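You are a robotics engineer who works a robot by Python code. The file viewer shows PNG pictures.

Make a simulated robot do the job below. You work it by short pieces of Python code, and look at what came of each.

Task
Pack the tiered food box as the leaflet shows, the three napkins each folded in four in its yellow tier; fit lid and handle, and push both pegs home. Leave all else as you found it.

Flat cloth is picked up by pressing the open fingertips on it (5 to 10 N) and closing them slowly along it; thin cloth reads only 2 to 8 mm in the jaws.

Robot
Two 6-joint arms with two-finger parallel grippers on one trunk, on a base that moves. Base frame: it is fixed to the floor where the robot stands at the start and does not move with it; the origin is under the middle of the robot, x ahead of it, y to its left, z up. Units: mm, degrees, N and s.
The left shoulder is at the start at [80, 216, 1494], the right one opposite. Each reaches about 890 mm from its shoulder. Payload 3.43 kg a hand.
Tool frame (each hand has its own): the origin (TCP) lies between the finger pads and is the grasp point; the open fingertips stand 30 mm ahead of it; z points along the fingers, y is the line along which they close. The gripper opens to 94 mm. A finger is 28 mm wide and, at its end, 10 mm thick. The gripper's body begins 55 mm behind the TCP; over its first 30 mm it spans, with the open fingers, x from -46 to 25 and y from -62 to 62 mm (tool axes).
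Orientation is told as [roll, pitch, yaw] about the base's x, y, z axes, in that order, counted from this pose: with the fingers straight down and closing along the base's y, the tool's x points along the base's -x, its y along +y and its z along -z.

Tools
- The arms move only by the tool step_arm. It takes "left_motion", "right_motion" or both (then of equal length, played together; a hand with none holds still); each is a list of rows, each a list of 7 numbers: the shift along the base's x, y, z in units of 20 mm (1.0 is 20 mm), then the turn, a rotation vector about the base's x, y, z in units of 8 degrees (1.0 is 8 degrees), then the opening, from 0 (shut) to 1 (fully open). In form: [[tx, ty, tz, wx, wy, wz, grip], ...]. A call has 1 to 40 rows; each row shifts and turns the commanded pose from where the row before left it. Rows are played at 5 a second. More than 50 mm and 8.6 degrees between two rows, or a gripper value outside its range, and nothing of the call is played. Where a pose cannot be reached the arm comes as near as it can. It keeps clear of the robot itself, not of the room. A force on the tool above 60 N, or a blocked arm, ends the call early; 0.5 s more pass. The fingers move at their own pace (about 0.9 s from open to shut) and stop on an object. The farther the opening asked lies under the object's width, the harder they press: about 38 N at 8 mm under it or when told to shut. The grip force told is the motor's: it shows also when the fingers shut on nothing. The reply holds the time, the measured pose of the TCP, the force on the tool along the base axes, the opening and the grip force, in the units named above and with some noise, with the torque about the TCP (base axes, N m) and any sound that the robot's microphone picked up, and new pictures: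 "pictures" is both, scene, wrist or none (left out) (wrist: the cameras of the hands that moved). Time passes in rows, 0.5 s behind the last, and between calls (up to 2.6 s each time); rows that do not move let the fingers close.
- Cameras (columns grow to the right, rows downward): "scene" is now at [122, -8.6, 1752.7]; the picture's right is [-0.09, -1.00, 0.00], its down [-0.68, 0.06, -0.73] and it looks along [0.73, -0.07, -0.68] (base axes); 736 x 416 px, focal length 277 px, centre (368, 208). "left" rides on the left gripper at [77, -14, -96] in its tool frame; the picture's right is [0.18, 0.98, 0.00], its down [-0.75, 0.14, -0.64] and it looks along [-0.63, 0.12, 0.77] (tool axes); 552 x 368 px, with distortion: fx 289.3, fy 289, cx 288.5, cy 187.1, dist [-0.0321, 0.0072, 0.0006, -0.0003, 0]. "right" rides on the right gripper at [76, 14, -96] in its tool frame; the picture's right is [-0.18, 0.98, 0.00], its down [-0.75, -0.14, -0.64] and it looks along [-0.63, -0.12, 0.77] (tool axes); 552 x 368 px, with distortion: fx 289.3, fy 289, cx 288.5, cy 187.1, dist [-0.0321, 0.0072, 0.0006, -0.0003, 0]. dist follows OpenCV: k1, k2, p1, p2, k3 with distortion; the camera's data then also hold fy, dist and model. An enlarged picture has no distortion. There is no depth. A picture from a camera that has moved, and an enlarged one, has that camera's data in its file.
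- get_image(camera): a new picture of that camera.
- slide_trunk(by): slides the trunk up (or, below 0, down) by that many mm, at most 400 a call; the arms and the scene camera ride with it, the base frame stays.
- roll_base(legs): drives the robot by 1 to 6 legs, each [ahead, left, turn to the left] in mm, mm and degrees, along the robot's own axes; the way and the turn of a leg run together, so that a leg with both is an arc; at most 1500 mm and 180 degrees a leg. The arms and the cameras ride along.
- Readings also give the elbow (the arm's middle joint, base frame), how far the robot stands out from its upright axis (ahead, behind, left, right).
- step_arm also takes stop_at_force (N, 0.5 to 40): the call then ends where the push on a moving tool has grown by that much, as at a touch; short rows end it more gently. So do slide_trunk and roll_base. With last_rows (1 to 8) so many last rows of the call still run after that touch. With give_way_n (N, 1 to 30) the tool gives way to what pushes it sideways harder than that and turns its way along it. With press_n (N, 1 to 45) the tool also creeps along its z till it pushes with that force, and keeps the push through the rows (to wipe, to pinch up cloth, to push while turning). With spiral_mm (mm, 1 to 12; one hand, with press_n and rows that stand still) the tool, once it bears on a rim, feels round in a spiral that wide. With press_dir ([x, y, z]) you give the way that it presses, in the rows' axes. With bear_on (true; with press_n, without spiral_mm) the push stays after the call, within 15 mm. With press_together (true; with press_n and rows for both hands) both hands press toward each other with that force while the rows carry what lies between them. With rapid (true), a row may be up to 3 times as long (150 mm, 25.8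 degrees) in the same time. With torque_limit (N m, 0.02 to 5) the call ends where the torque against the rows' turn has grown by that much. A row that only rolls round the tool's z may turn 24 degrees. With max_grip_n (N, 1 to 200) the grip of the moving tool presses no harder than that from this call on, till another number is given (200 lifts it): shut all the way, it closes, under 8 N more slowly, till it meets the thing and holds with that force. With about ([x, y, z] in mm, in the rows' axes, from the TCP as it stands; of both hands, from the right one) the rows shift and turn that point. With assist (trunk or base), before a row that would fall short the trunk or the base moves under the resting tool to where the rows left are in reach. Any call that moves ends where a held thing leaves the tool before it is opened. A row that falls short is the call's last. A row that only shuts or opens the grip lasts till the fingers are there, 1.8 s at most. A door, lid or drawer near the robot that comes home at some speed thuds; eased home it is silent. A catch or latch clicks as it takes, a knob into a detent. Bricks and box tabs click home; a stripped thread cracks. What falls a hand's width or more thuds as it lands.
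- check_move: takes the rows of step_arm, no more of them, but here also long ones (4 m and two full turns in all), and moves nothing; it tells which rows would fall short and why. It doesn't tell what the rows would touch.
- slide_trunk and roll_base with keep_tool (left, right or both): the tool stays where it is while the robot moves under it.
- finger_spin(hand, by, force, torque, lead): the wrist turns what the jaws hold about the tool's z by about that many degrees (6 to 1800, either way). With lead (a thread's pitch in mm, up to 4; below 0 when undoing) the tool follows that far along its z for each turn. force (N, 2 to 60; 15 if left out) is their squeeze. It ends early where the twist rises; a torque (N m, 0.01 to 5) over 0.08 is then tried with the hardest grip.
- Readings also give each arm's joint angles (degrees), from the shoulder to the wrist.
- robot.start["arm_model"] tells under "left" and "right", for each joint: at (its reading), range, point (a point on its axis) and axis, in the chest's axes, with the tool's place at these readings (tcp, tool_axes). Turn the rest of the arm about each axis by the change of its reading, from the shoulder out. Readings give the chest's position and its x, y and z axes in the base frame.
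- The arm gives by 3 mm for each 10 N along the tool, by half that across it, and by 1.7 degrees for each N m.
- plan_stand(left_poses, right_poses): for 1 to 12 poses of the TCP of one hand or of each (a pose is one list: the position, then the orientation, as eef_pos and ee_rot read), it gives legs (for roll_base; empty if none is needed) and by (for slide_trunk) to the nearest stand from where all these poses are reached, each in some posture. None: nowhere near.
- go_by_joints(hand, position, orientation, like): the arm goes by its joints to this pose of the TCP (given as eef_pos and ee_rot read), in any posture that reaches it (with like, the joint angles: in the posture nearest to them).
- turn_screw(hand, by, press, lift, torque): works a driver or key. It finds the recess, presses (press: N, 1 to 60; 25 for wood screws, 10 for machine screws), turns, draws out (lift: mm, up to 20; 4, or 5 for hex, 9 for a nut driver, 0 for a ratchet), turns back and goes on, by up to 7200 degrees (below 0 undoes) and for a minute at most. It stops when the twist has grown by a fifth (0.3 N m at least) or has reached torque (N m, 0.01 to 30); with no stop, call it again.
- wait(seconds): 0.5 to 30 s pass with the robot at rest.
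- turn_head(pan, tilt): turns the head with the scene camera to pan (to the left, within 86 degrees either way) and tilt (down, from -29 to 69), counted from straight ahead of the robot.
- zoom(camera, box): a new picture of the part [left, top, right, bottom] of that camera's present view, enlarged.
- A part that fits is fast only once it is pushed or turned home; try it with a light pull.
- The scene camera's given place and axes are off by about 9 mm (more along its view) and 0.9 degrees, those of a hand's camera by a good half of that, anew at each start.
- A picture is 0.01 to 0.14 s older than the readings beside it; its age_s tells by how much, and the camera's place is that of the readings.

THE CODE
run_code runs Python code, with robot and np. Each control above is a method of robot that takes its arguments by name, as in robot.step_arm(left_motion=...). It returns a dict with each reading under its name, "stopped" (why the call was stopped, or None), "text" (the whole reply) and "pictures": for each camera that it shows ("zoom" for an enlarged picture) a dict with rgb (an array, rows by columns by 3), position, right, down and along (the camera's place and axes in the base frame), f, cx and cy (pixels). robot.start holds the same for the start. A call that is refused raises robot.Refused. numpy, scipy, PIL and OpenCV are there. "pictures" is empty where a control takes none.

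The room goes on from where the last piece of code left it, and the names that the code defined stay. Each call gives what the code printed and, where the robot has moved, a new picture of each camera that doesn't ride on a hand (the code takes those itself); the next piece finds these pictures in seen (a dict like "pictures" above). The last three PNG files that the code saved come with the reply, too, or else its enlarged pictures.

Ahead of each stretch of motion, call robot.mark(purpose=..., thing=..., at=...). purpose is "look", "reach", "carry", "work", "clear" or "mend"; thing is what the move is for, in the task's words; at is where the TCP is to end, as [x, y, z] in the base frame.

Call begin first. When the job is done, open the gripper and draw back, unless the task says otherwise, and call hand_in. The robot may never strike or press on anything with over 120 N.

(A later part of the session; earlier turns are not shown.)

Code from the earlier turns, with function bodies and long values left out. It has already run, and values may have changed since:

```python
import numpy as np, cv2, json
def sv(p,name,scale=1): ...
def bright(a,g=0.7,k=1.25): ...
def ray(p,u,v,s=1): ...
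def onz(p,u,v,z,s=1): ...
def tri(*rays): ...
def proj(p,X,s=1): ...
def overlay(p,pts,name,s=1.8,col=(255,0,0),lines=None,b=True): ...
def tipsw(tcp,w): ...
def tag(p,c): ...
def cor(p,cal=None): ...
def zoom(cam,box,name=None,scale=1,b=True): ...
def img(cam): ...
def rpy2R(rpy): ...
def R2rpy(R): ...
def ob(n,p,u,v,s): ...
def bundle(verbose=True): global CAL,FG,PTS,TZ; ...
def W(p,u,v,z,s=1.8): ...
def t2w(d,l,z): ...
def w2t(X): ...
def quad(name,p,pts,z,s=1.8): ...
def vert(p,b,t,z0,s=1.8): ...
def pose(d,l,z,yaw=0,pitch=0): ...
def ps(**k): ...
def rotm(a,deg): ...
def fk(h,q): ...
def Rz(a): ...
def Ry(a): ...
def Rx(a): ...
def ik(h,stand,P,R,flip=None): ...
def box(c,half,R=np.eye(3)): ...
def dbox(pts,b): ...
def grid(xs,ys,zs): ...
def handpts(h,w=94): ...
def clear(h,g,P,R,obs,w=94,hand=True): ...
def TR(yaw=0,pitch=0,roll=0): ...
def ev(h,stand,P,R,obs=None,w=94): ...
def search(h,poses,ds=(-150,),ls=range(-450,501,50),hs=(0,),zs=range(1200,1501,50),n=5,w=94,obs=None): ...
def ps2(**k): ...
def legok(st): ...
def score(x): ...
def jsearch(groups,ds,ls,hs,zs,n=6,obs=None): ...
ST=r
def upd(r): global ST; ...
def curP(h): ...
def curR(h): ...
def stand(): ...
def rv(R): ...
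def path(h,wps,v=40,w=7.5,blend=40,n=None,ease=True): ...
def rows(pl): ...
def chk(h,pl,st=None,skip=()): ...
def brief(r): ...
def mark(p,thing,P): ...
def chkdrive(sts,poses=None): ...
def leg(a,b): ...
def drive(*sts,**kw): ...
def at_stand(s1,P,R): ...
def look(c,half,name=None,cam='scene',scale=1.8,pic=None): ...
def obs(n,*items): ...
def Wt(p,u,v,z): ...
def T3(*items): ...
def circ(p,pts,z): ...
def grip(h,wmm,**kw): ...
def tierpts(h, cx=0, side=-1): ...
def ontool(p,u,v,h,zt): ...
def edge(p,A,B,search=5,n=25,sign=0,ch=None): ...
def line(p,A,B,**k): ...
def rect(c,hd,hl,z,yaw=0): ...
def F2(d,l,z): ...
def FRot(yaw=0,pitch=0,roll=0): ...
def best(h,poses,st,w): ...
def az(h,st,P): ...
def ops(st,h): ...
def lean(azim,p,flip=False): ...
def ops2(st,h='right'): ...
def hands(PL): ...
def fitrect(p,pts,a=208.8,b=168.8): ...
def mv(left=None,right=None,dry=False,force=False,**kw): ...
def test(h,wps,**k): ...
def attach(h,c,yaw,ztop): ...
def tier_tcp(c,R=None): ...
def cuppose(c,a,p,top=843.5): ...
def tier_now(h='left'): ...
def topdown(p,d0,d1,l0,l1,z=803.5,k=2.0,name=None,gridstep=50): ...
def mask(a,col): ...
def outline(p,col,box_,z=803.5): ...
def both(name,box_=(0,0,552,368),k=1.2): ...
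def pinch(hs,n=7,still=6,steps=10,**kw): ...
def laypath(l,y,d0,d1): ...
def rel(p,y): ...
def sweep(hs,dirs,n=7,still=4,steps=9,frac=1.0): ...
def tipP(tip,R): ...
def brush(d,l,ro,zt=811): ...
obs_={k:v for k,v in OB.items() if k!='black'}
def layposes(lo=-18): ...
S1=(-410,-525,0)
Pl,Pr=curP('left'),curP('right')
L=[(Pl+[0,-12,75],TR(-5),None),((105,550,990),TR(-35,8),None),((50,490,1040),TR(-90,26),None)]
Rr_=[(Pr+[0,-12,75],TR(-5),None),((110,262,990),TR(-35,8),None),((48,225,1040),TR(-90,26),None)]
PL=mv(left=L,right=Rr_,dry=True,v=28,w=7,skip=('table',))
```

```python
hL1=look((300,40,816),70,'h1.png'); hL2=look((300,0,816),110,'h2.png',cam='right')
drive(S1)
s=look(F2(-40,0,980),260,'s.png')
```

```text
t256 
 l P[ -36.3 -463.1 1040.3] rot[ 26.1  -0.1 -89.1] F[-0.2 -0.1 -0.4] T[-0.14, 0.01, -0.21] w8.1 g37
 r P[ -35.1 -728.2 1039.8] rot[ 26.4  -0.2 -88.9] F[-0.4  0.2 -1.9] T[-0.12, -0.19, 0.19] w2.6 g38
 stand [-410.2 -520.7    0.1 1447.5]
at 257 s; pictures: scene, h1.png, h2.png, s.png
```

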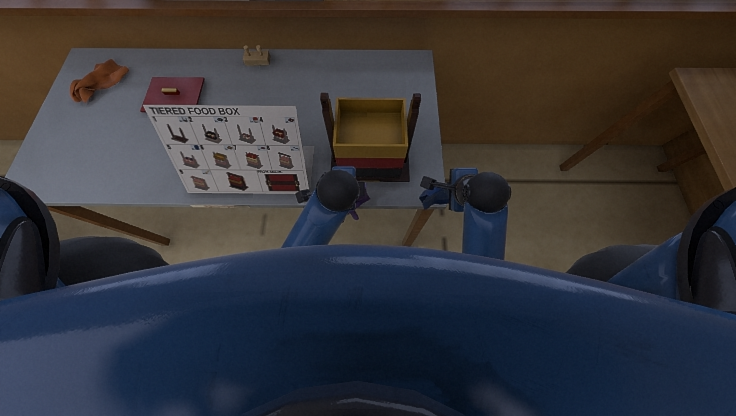

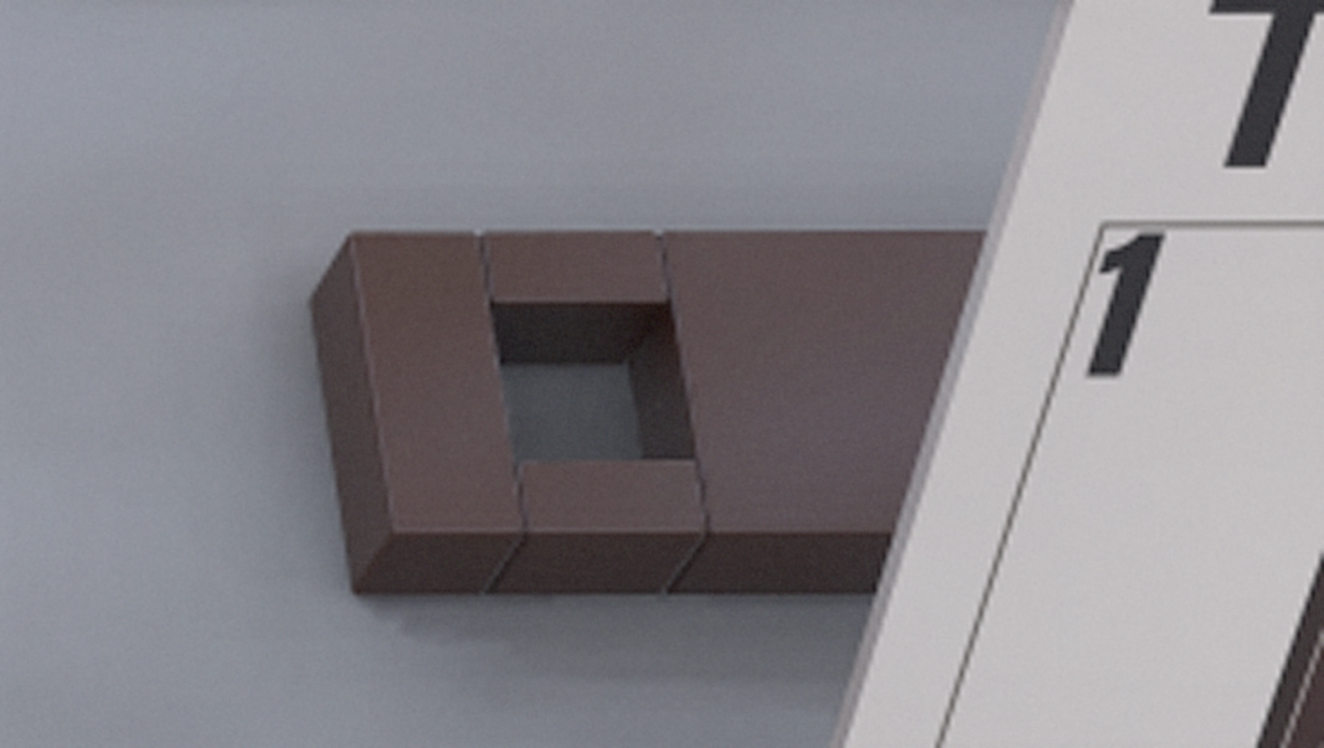

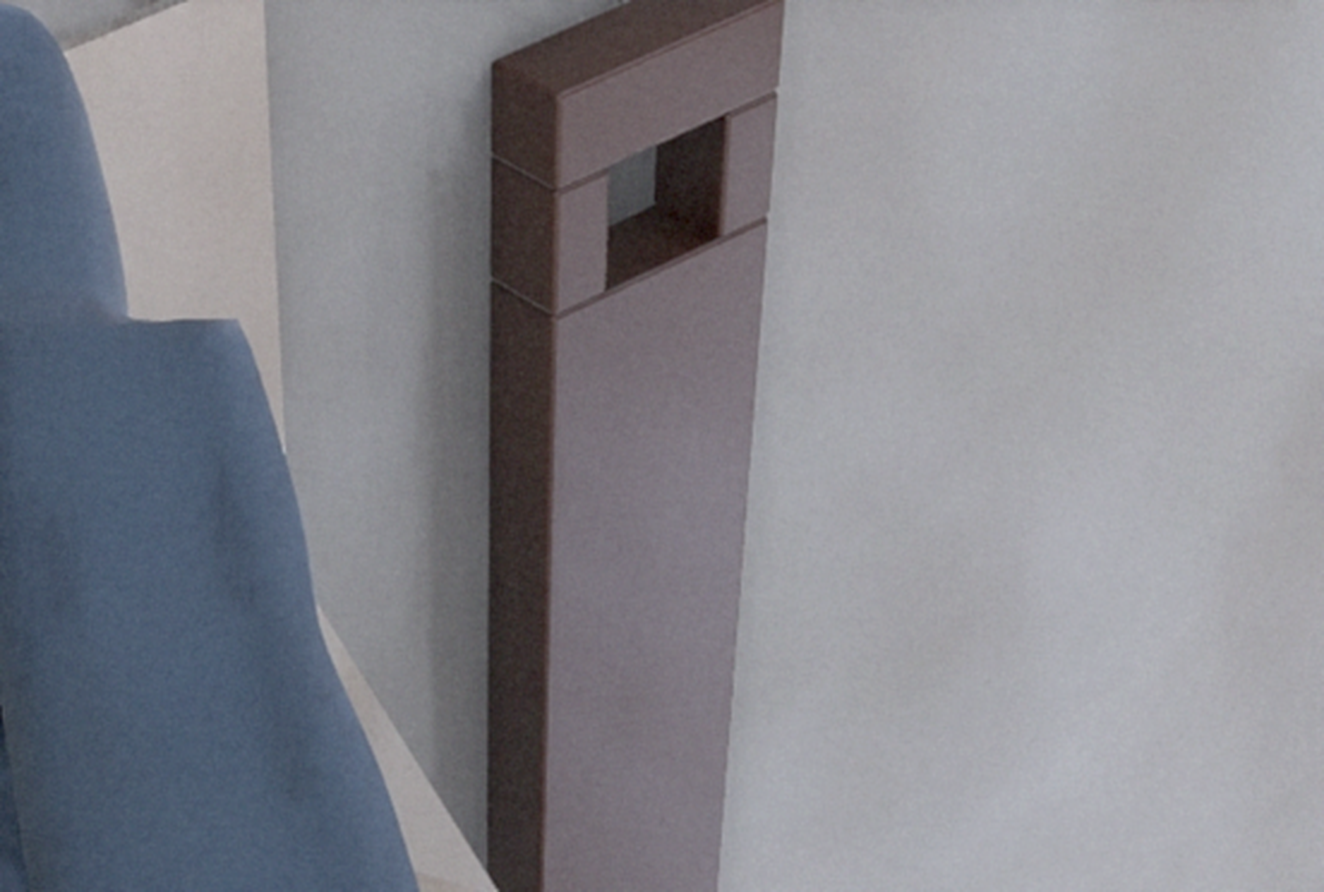

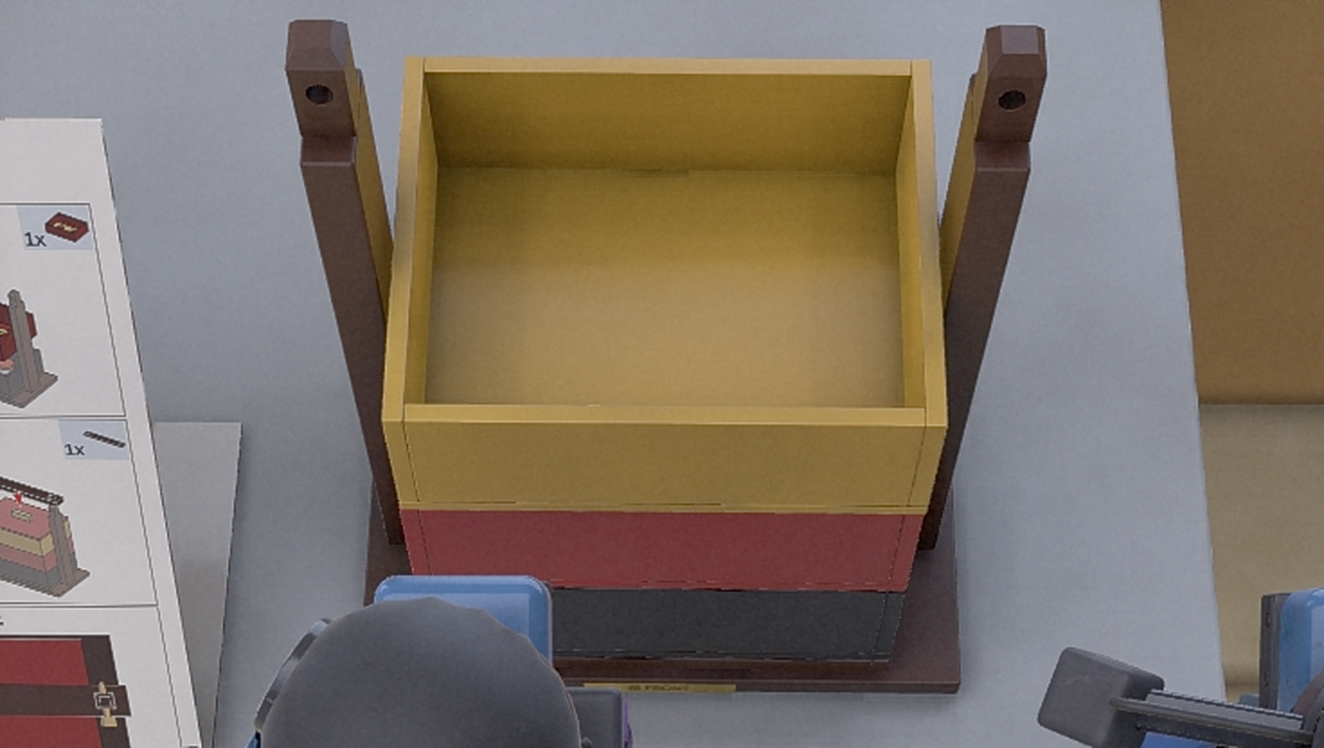

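```python
for uv in [(405,57),(931,61),(947,427),(382,421)]: print(Wt(s,*uv,1014.5)-F2(0,0,0))
for z in(955,958,962,966): print(z,Wt(s,440,166,z)-F2(0,0,0),Wt(s,895,172,z)-F2(0,0,0))
print(T3((hL1,392,532),(hL2,559,96)), T3((hL1,354,594),(hL2,493,63)))
for uv in [(352,233),(392,532),(492,302),(668,302),(696,462),(518,462),(893,532),(985,231)]: print(Wt(hL1,*uv,818))
```

```text
[  83.4  104.6 1014.5]
[  84.8 -104.5 1014.5]
[ -84.2 -105.4 1014.5]
[ -85.1  103.4 1014.5]
955 [ 79.4  96.1 955. ] [ 79.4 -96.6 955. ]
958 [ 76.9  95.7 958. ] [ 77.  -96.2 958. ]
962 [ 73.6  95.1 962. ] [ 73.7 -95.7 962. ]
966 [ 70.4  94.6 966. ] [ 70.4 -95.2 966. ]
(array([276.5,  76.6, 816.9]), [0.5, 0.5]) (array([276.9,  76. , 801.4]), [0.4, 0.4])
[319.2  77.1 818. ]
[276.3  77.3 818. ]
[309.3  60.8 818. ]
[309.4  38.9 818. ]
[286.4  38.5 818. ]
[286.3  60.5 818. ]
[276.6  15.5 818. ]
[319.9  -2.2 818. ]
at 257 s; pictures: none, as the robot has not moved
```

```python
mark('carry','purple napkin into yellow tier',F2(48,-18,998))
LP=layposes()
L=[(LP[0][0],LP[0][1],None,30),(LP[1][0],LP[1][1],None,14),(LP[2][0],LP[2][1],None,12)]
PL=mv(left=L,right=[(None,None,None)],dry=True,blend=25,skip=('black',)); print(hands(PL))
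mv(left=L,blend=25,skip=('black',),quiet=True)
a=zoom('left',(0,0,552,368),'l.png',2.4); s=look(F2(-20,0,990),200,'s.png')
```

```text
left rows 17 clear (27, 'tenL', 17) margin 6 D 592 qend [-25.0, 35.0, 0.0, 73.0, -3.0, -103.0, -66.0]
right rows 17 clear (194, 'postR', 0) margin 7 D 303 qend [-2.0, -20.0, 0.0, 140.0, -1.0, -94.0, 91.0]
every row is in reach
(60, 5)
t261 
 l P[ 193.5 -534.5 1033.3] rot[  6.    0.  -89.8] F[-1.7 -0.6  0.6] T[0.04, -0.16, -0.23] w8.5 g37
 r P[ -34.5 -727.5 1039.7] rot[ 26.4  -0.2 -88.9] F[-0.8 -0.2 -2.1] T[-0.2, -0.32, 0.18] w2.6 g38
 stand [-409.5 -519.8    0.1 1447.5] ["left joints allow a turn about the tool's z of: [100.0, -230.0]"]
at 261 s; pictures: scene, l.png, s.png
```

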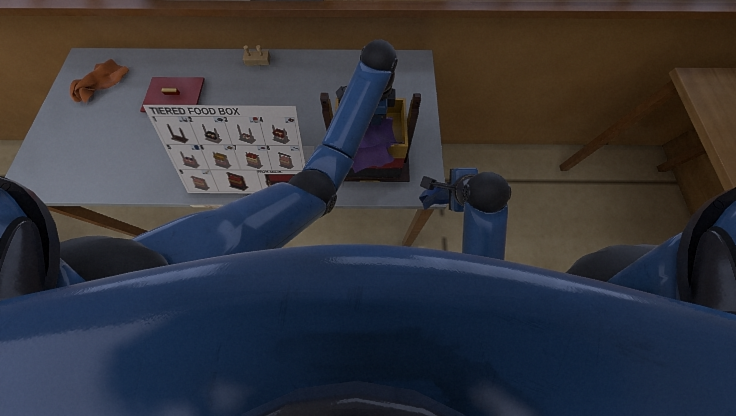

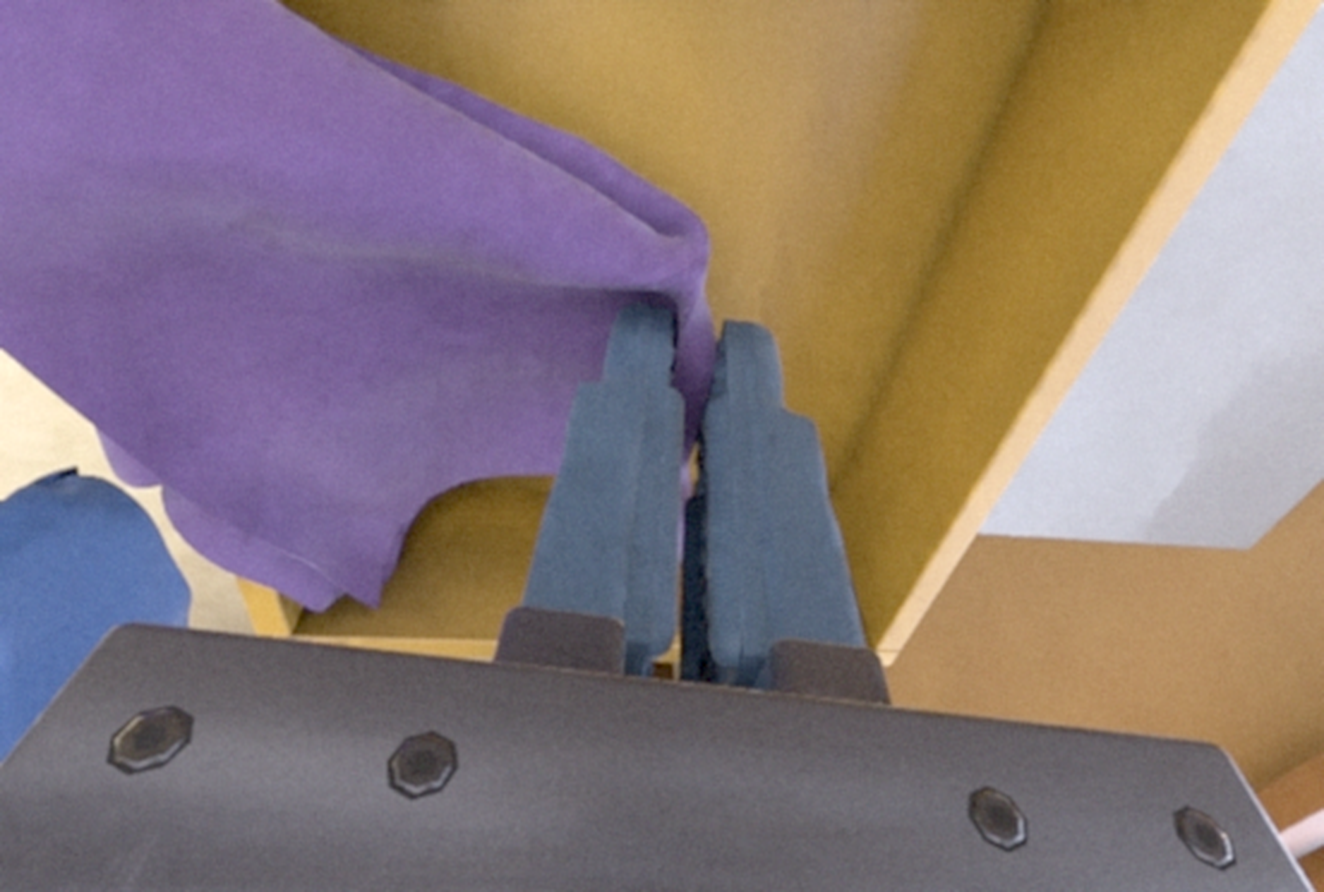

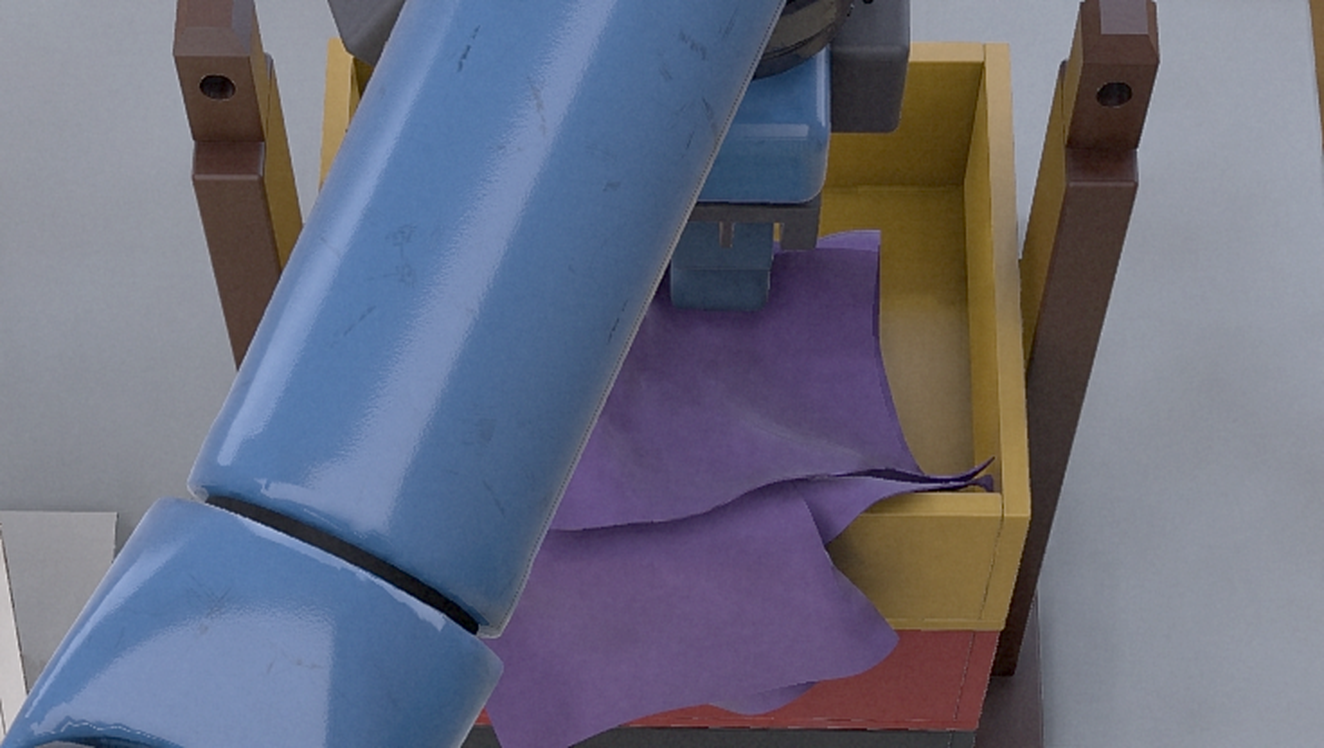

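```python
F0=F2(0,0,0)
for u,v in [((993,457),(378,606)),((990,485),(320,608)),((898,643),(140,485)),((880,232),(560,476))]:
    X,e=T3((s,*u),(a,*v)); print(X-F0,e)
s2=look(F2(-100,0,990),130,'s.png')
b=zoom('right',(0,0,552,368),'r.png',2.4)
```

```text
[ -58.3  -96.6 1005.6] [0.3, 0.3]
[ -70.5  -94.6 1008.8] [0.9, 0.9]
[-111.7  -70.2  991.9] [0.9, 0.9]
[  -5.2  -53.4 1017.1] [16.5, 16.5]
at 261 s; pictures: s.png, r.png
```

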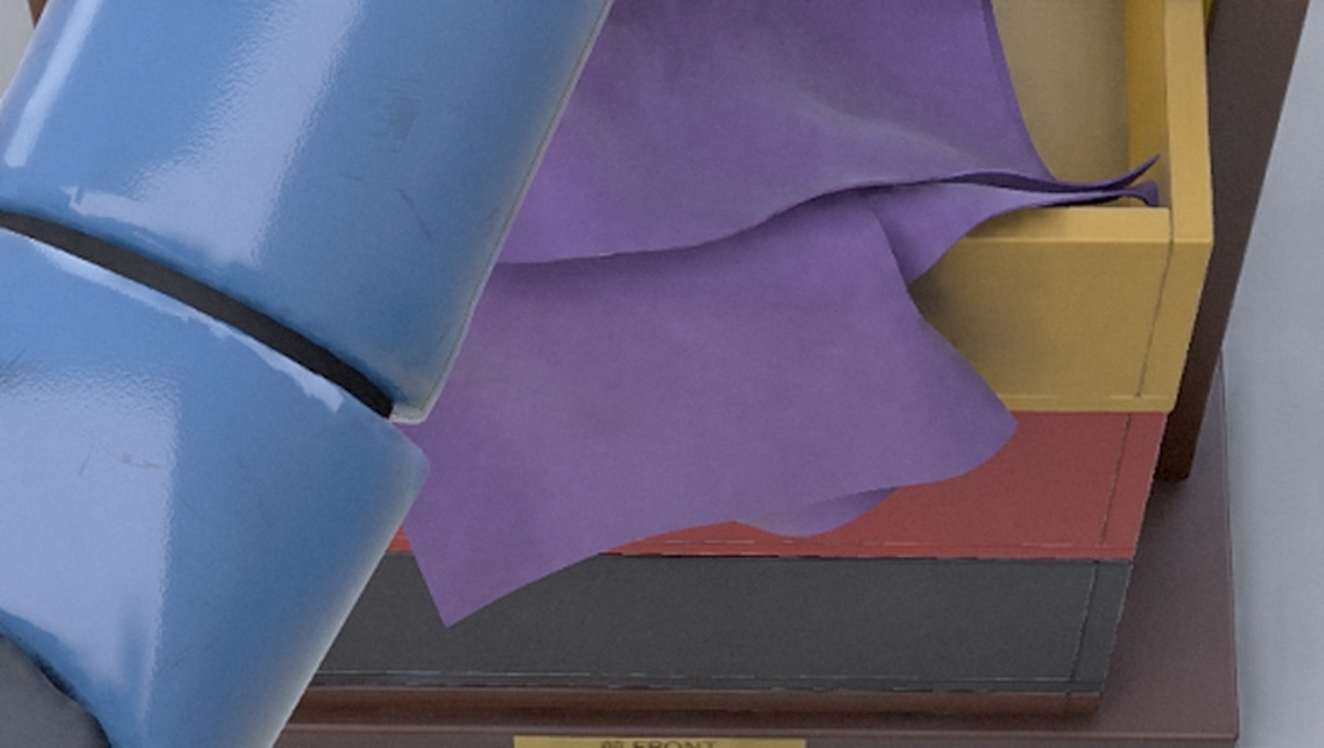

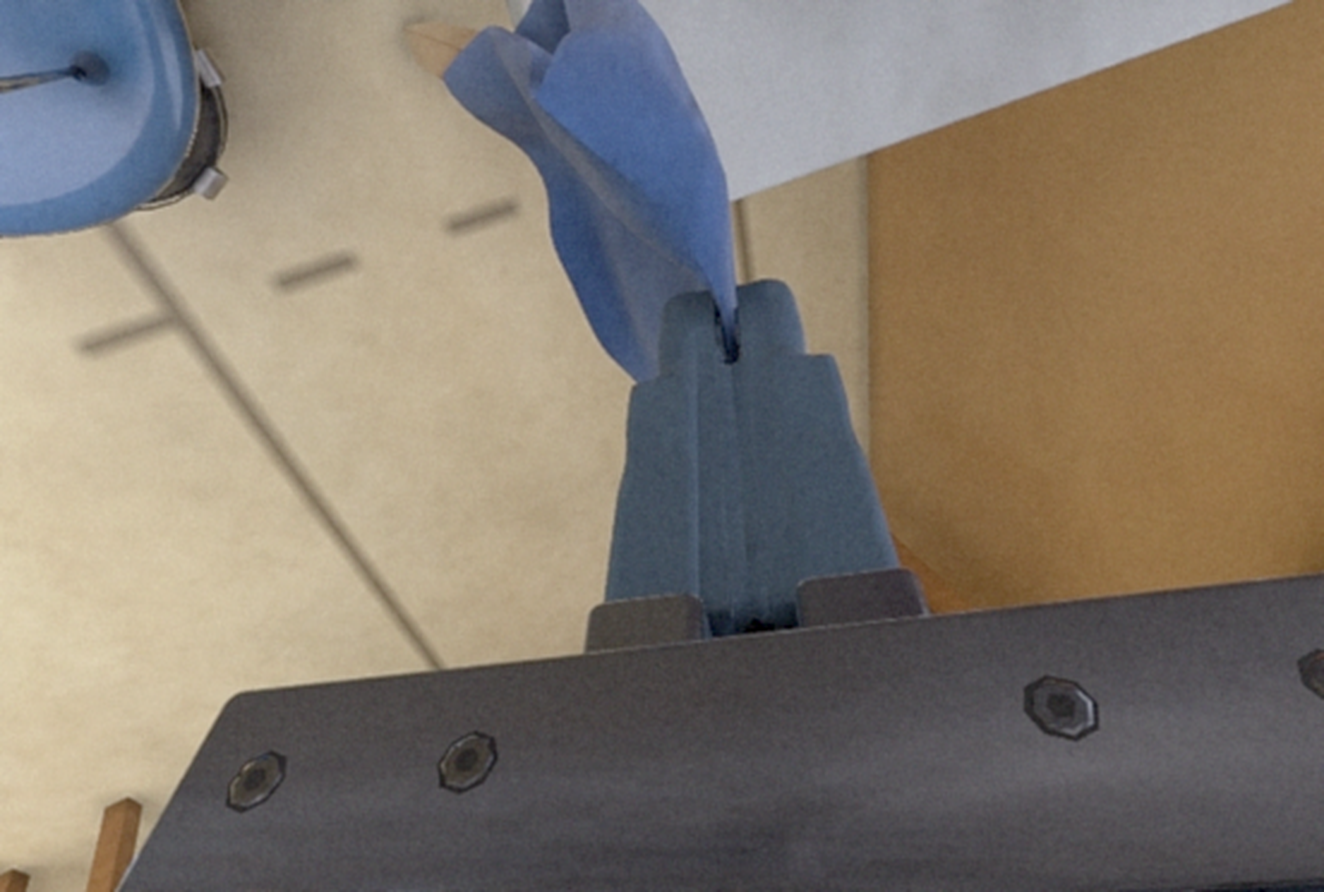

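```python
a2=zoom('left',(0,160,300,360),'l.png',2.4)
s2=look((-20,-720,960),120,'s.png')
```

```text
at 261 s; pictures: l.png, s.png
```

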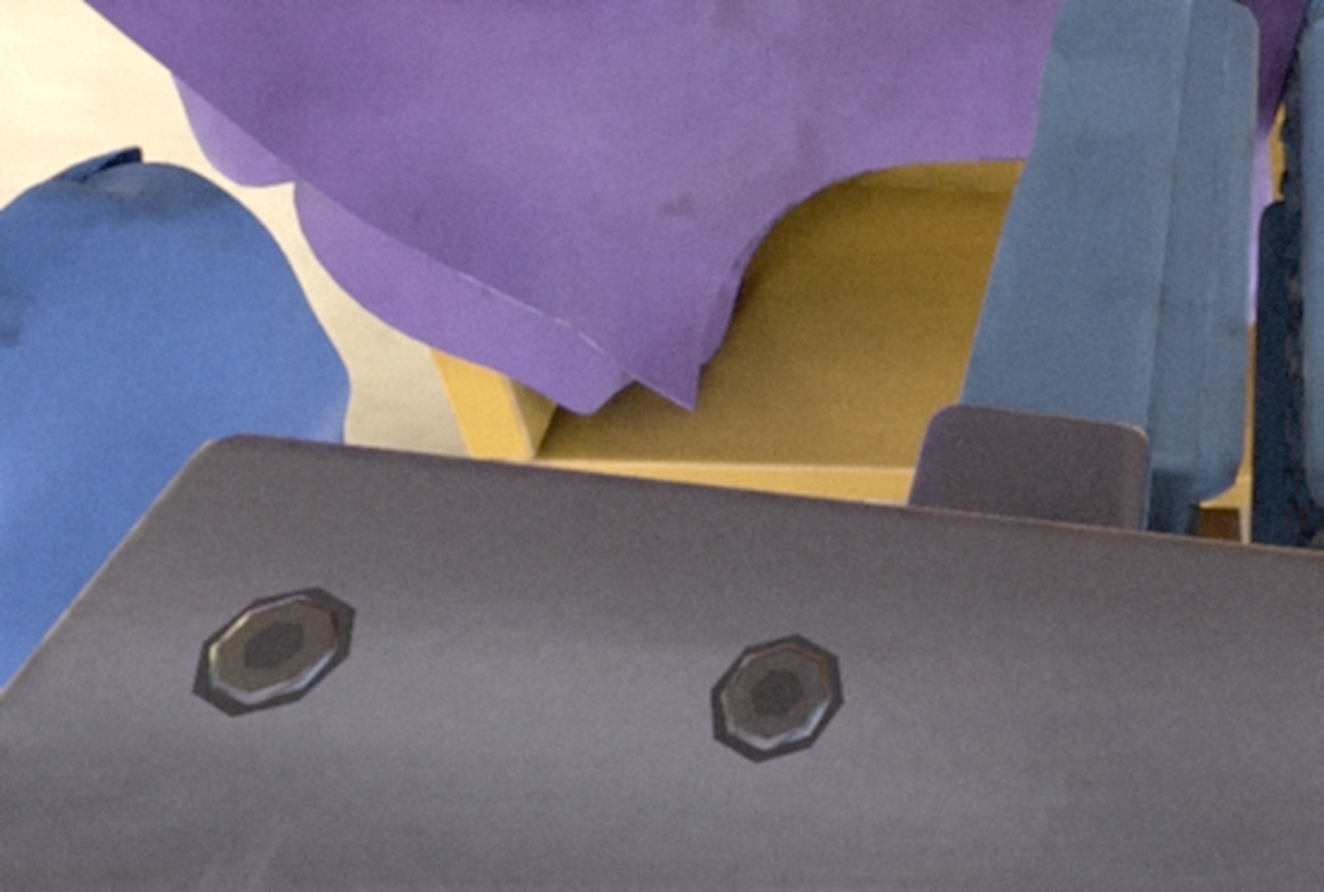

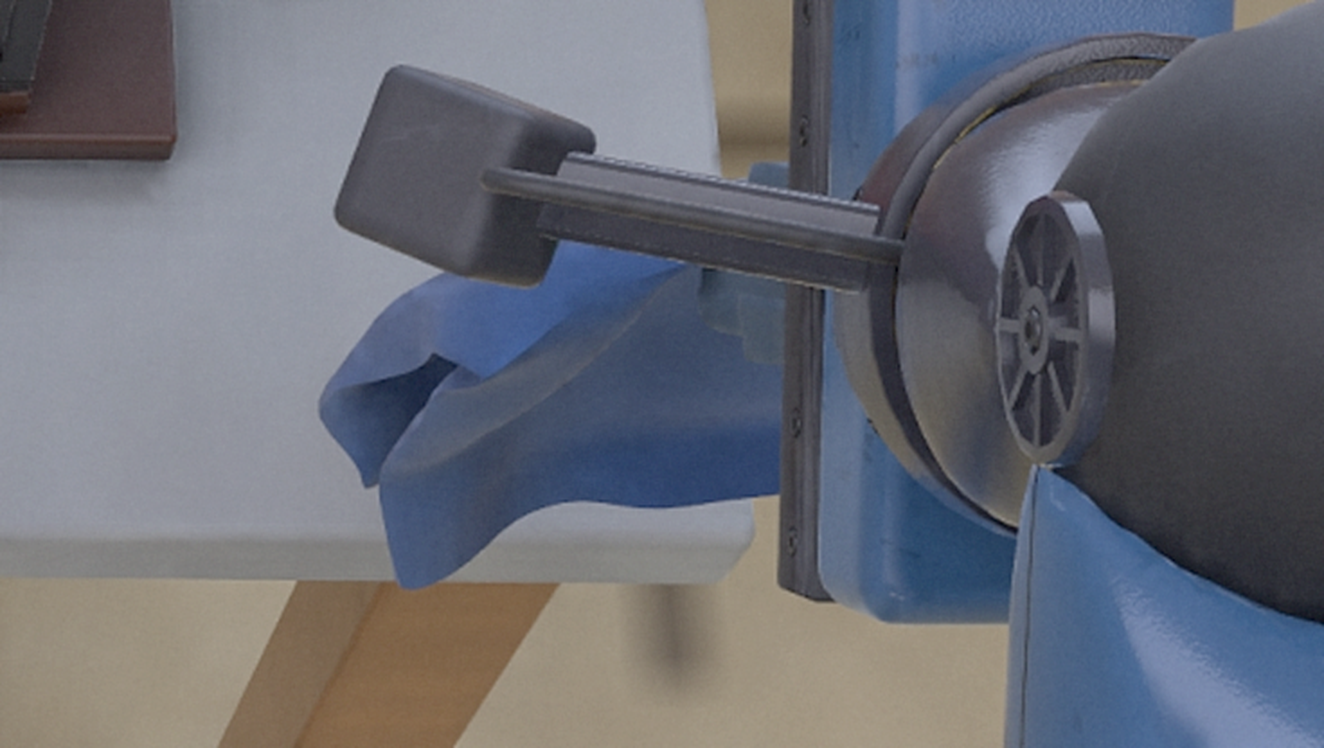

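```python
mark('mend','purple napkin, inner sheet slipped',(-36,-330,1040))
L=[(LP[1][0]+[0,0,6],LP[1][1],None,16),(LP[0][0]+[-10,10,0],LP[0][1],None,22),((-30,-340,1050),TR(-90,26),None,32)]
PL=mv(left=L,right=[(None,None,None)],dry=True,blend=25,skip=('black',)); print(hands(PL))
mv(left=L,blend=25,skip=('black',),quiet=True)
mark('carry','blue napkin into yellow tier',F2(48,-12,998))
LP=layposes(-12)
Rr_=[((0,-560,1075),TR(-90,26),None,32),(LP[0][0],LP[0][1],None,26),(LP[1][0],LP[1][1],None,14),(LP[2][0],LP[2][1],None,12)]
PL=mv(left=[(None,None,None)],right=Rr_,dry=True,blend=25,skip=('black',)); print(hands(PL))
```

```text
left rows 17 clear (25, 'tenL', 0) margin 5 D 591 qend [-10.0, -17.0, 0.0, 141.0, -4.0, -98.0, -82.0]
right rows 17 clear (193, 'postR', 0) margin 7 D 303 qend [-2.0, -20.0, 0.0, 140.0, -1.0, -94.0, 91.0]
every row is in reach
(69, 9)
t265 
 l P[ -30.5 -340.8 1050.3] rot[ 25.8  -0.2 -89.8] F[-0.9 -0.4 -0.1] T[-0.07, -0.33, -0.03] w1.9 g14
 r P[ -34.8 -727.4 1039.8] rot[ 26.4  -0.2 -88.9] F[-0.8 -0.1 -2.2] T[-0.22, -0.34, 0.21] w2.6 g38
 stand [-409.9 -519.6    0.1 1447.5] ["left joints allow a turn about the tool's z of: [90.0, -250.0]"]
left rows 21 clear (175, 'leaf', 0) margin 6 D 302 qend [-10.0, -17.0, 0.0, 141.0, -4.0, -98.0, -81.0]
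right rows 21 clear (22, 'tenL', 21) margin 6 D 581 qend [-22.0, 33.0, 0.0, 76.0, -2.0, -104.0, 111.0]
every row is in reach
(62, 8)
at 266 s; pictures: scene
```

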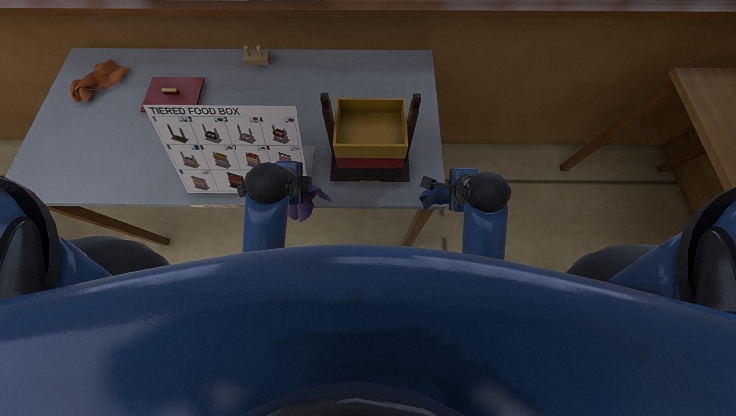

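```python
a=zoom('left',(0,0,552,368),'l.png',2.4); s2=look((-20,-350,950),140,'s.png')
print({k:v for k,v in ST.items() if 'grip' in k})
```

```text
{'left_grip_width': 1.9, 'left_grip_force': 13.9, 'right_grip_width': 2.6, 'right_grip_force': 38.3}
at 269 s; pictures: l.png, s.png
```

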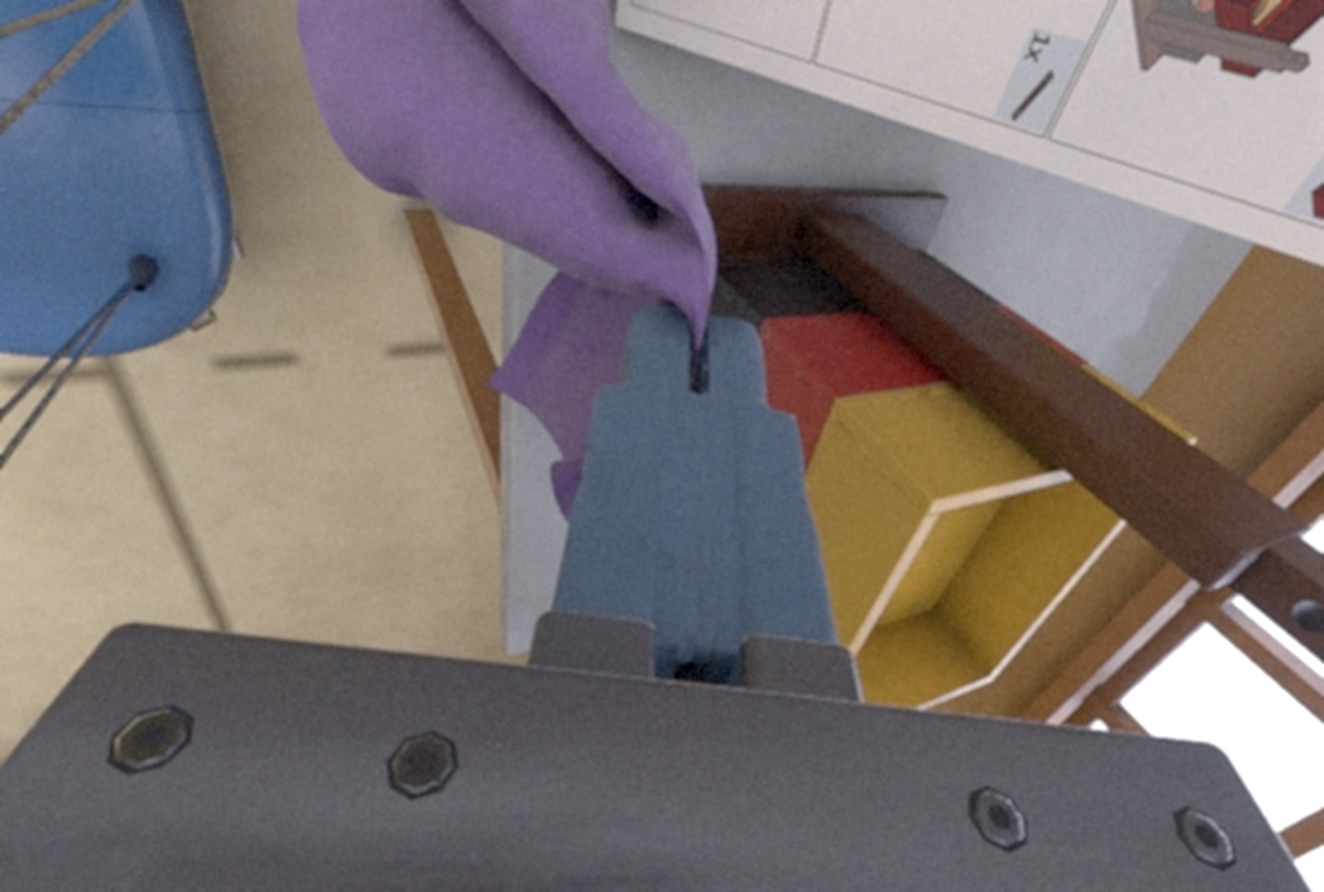

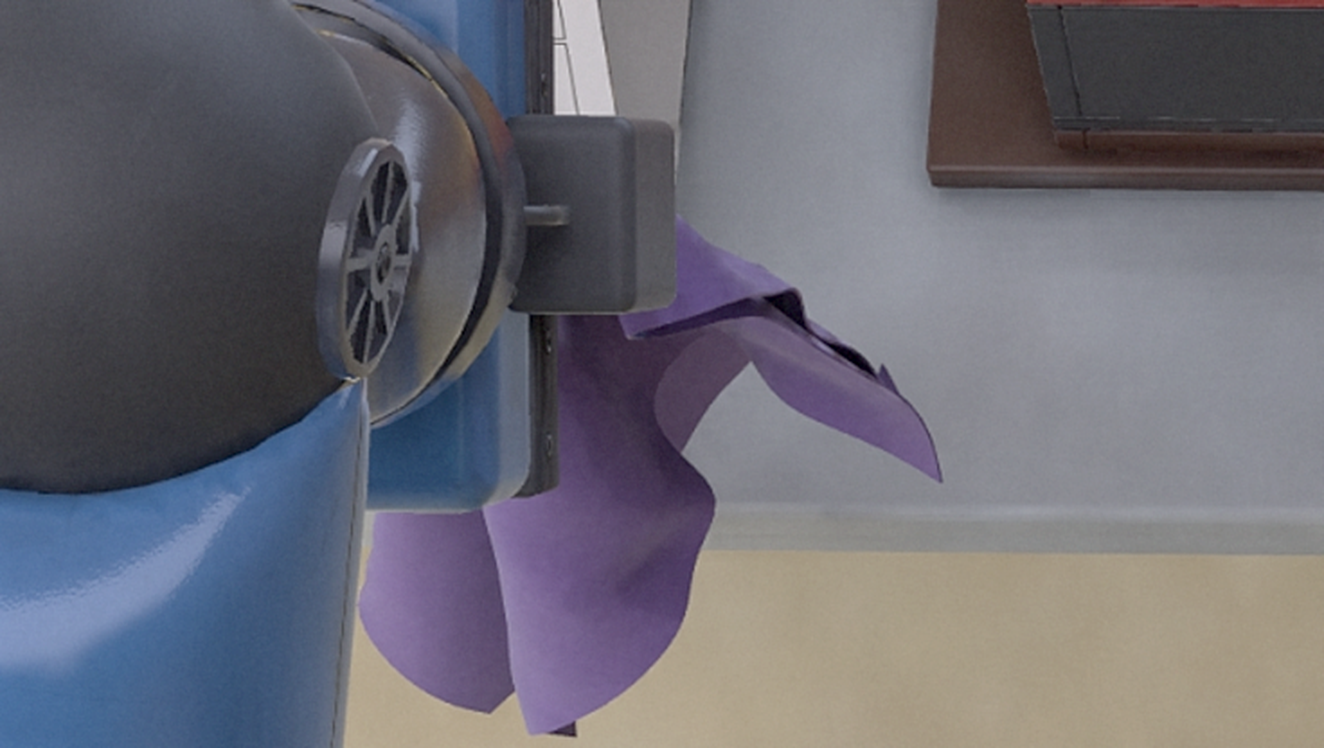

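```python
mv(right=Rr_,blend=25,skip=('black',),quiet=True)
b=zoom('right',(0,0,552,368),'r.png',2.4); s=look(F2(-20,0,990),200,'s.png')
```

```text
t274 
 l P[ -29.9 -340.2 1050. ] rot[ 25.8  -0.1 -89.7] F[-2.2 -0.3  0.5] T[-0.08, -0.46, -0.01] w1.9 g15
 r P[ 193.5 -530.2 1033.7] rot[  6.1   0.1 -89.8] F[-0.7 -0.2 -1. ] T[-0.13, -0.08, 0.01] w2.6 g38
 stand [-409.5 -519.8    0.1 1447.5] ["right joints allow a turn about the tool's z of: [60.0, -280.0]"]
at 276 s; pictures: scene, r.png, s.png
```

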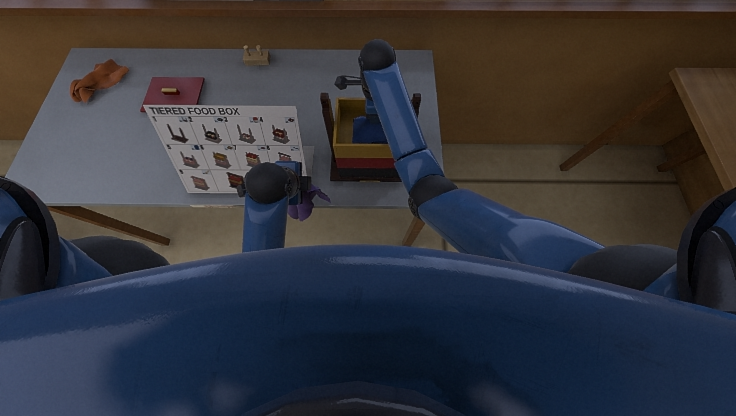

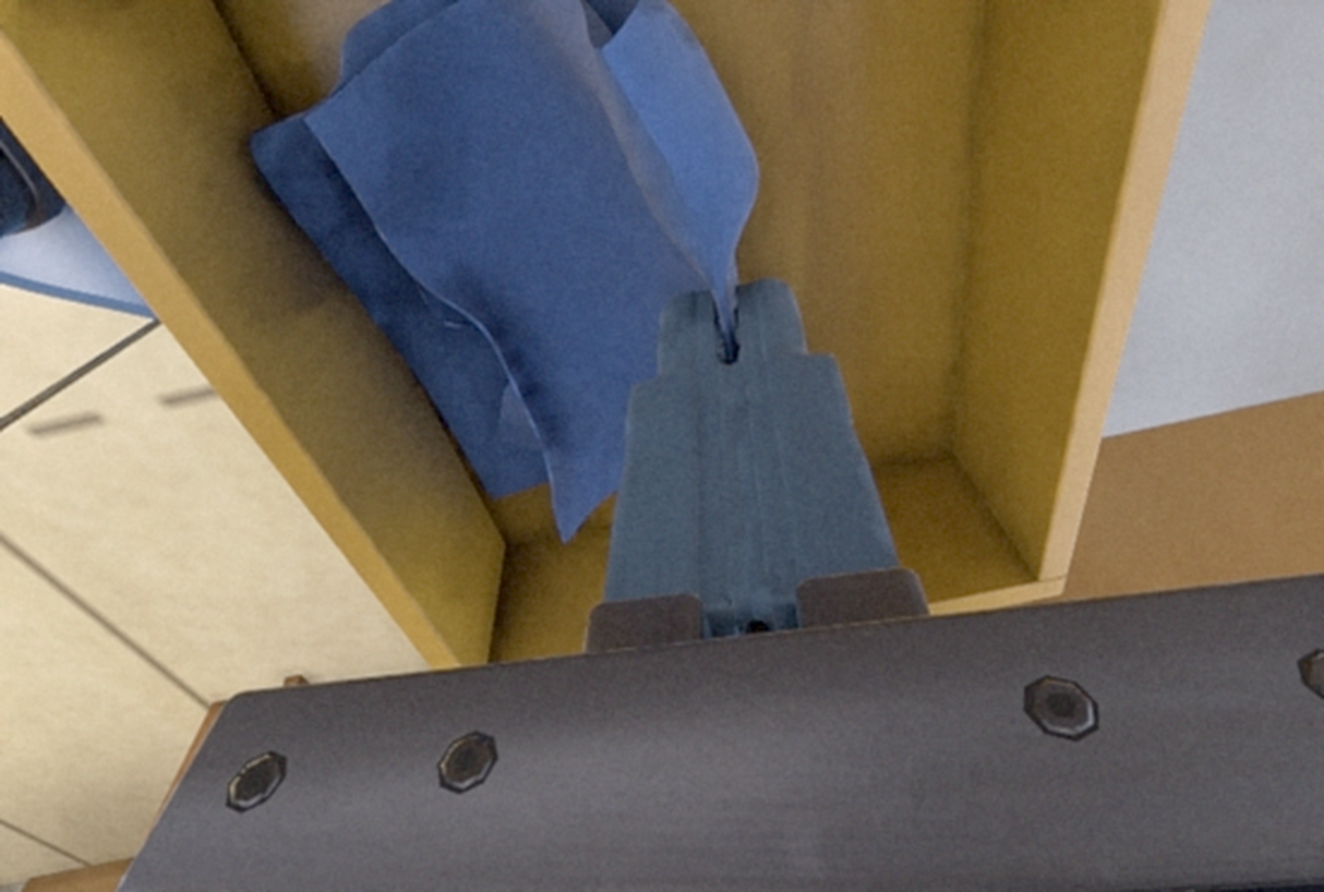

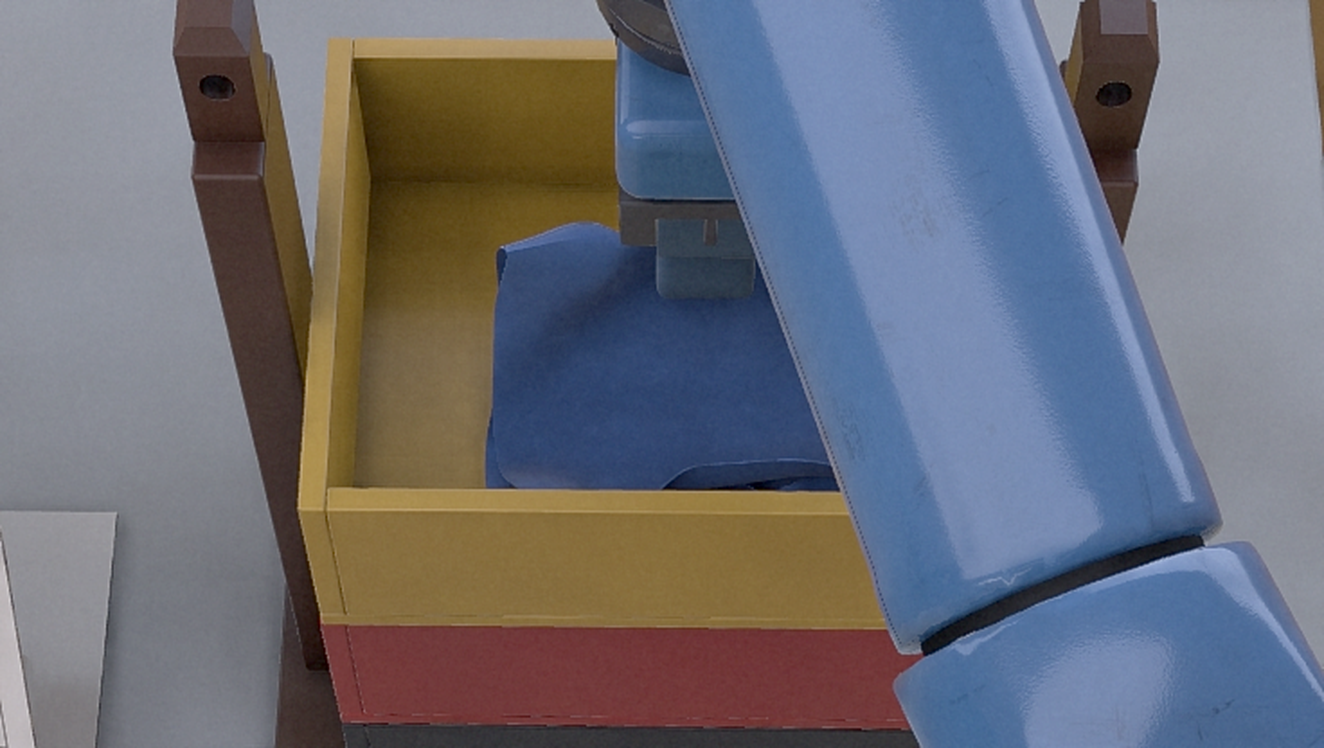

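```python
R0=FRot(-90,0)
mv(right=[(tipP(F2(30,-22,980),R0),R0,None,12),(tipP(F2(39,-24,967),R0),R0,None,7)],blend=10,skip=('black',),quiet=True)
mark('clear','blue napkin',F2(0,-24,1080))
P=curP('right')
mv(right=[(P+[-1,0,2],None,9,1.2),(P+[0,0,8],None,22,3),(P+[2,0,45],None,26,10),(F2(0,-24,1085),FRot(-90,14),30,22)],blend=8,skip=('black',))
b=zoom('right',(0,0,552,368),'r.png',2.4); s=look(F2(-20,0,990),200,'s.png')
```

```text
t277 
 l P[ -30.5 -340.2 1050.4] rot[ 25.9  -0.1 -89.7] F[-2.3 -0.3  0.5] T[-0.08, -0.47, -0.01] w1.9 g14
 r P[ 227.4 -541.   999.2] rot[  0.2   0.  -89.7] F[-1.6  0.9  4. ] T[-0.25, 0.01, 0.21] w2.6 g38
 stand [-410.4 -519.7    0.1 1447.6] ["right joints allow a turn about the tool's z of: [60.0, -280.0]"]
right rows 12 clear (39, 'postR', 0) margin 7 D 638 qend [-22.0, 30.0, 0.0, 90.0, -5.0, -108.0, 110.0]
t282 
 l P[ -29.8 -340.1 1050. ] rot[ 25.8  -0.1 -89.7] F[-0.4 -0.4 -0.1] T[-0.07, -0.25, -0.02] w1.9 g14
 r P[ 189.  -542.8 1083.4] rot[ 13.6   0.2 -89.6] F[-1.3  1.1 -1.3] T[-0.16, -0.26, 0.08] w30.0 g0
 stand [-409.4 -519.7    0.1 1447.5] ["right joints allow a turn about the tool's z of: [60.0, -280.0]"]
at 282 s; pictures: scene, r.png, s.png
```

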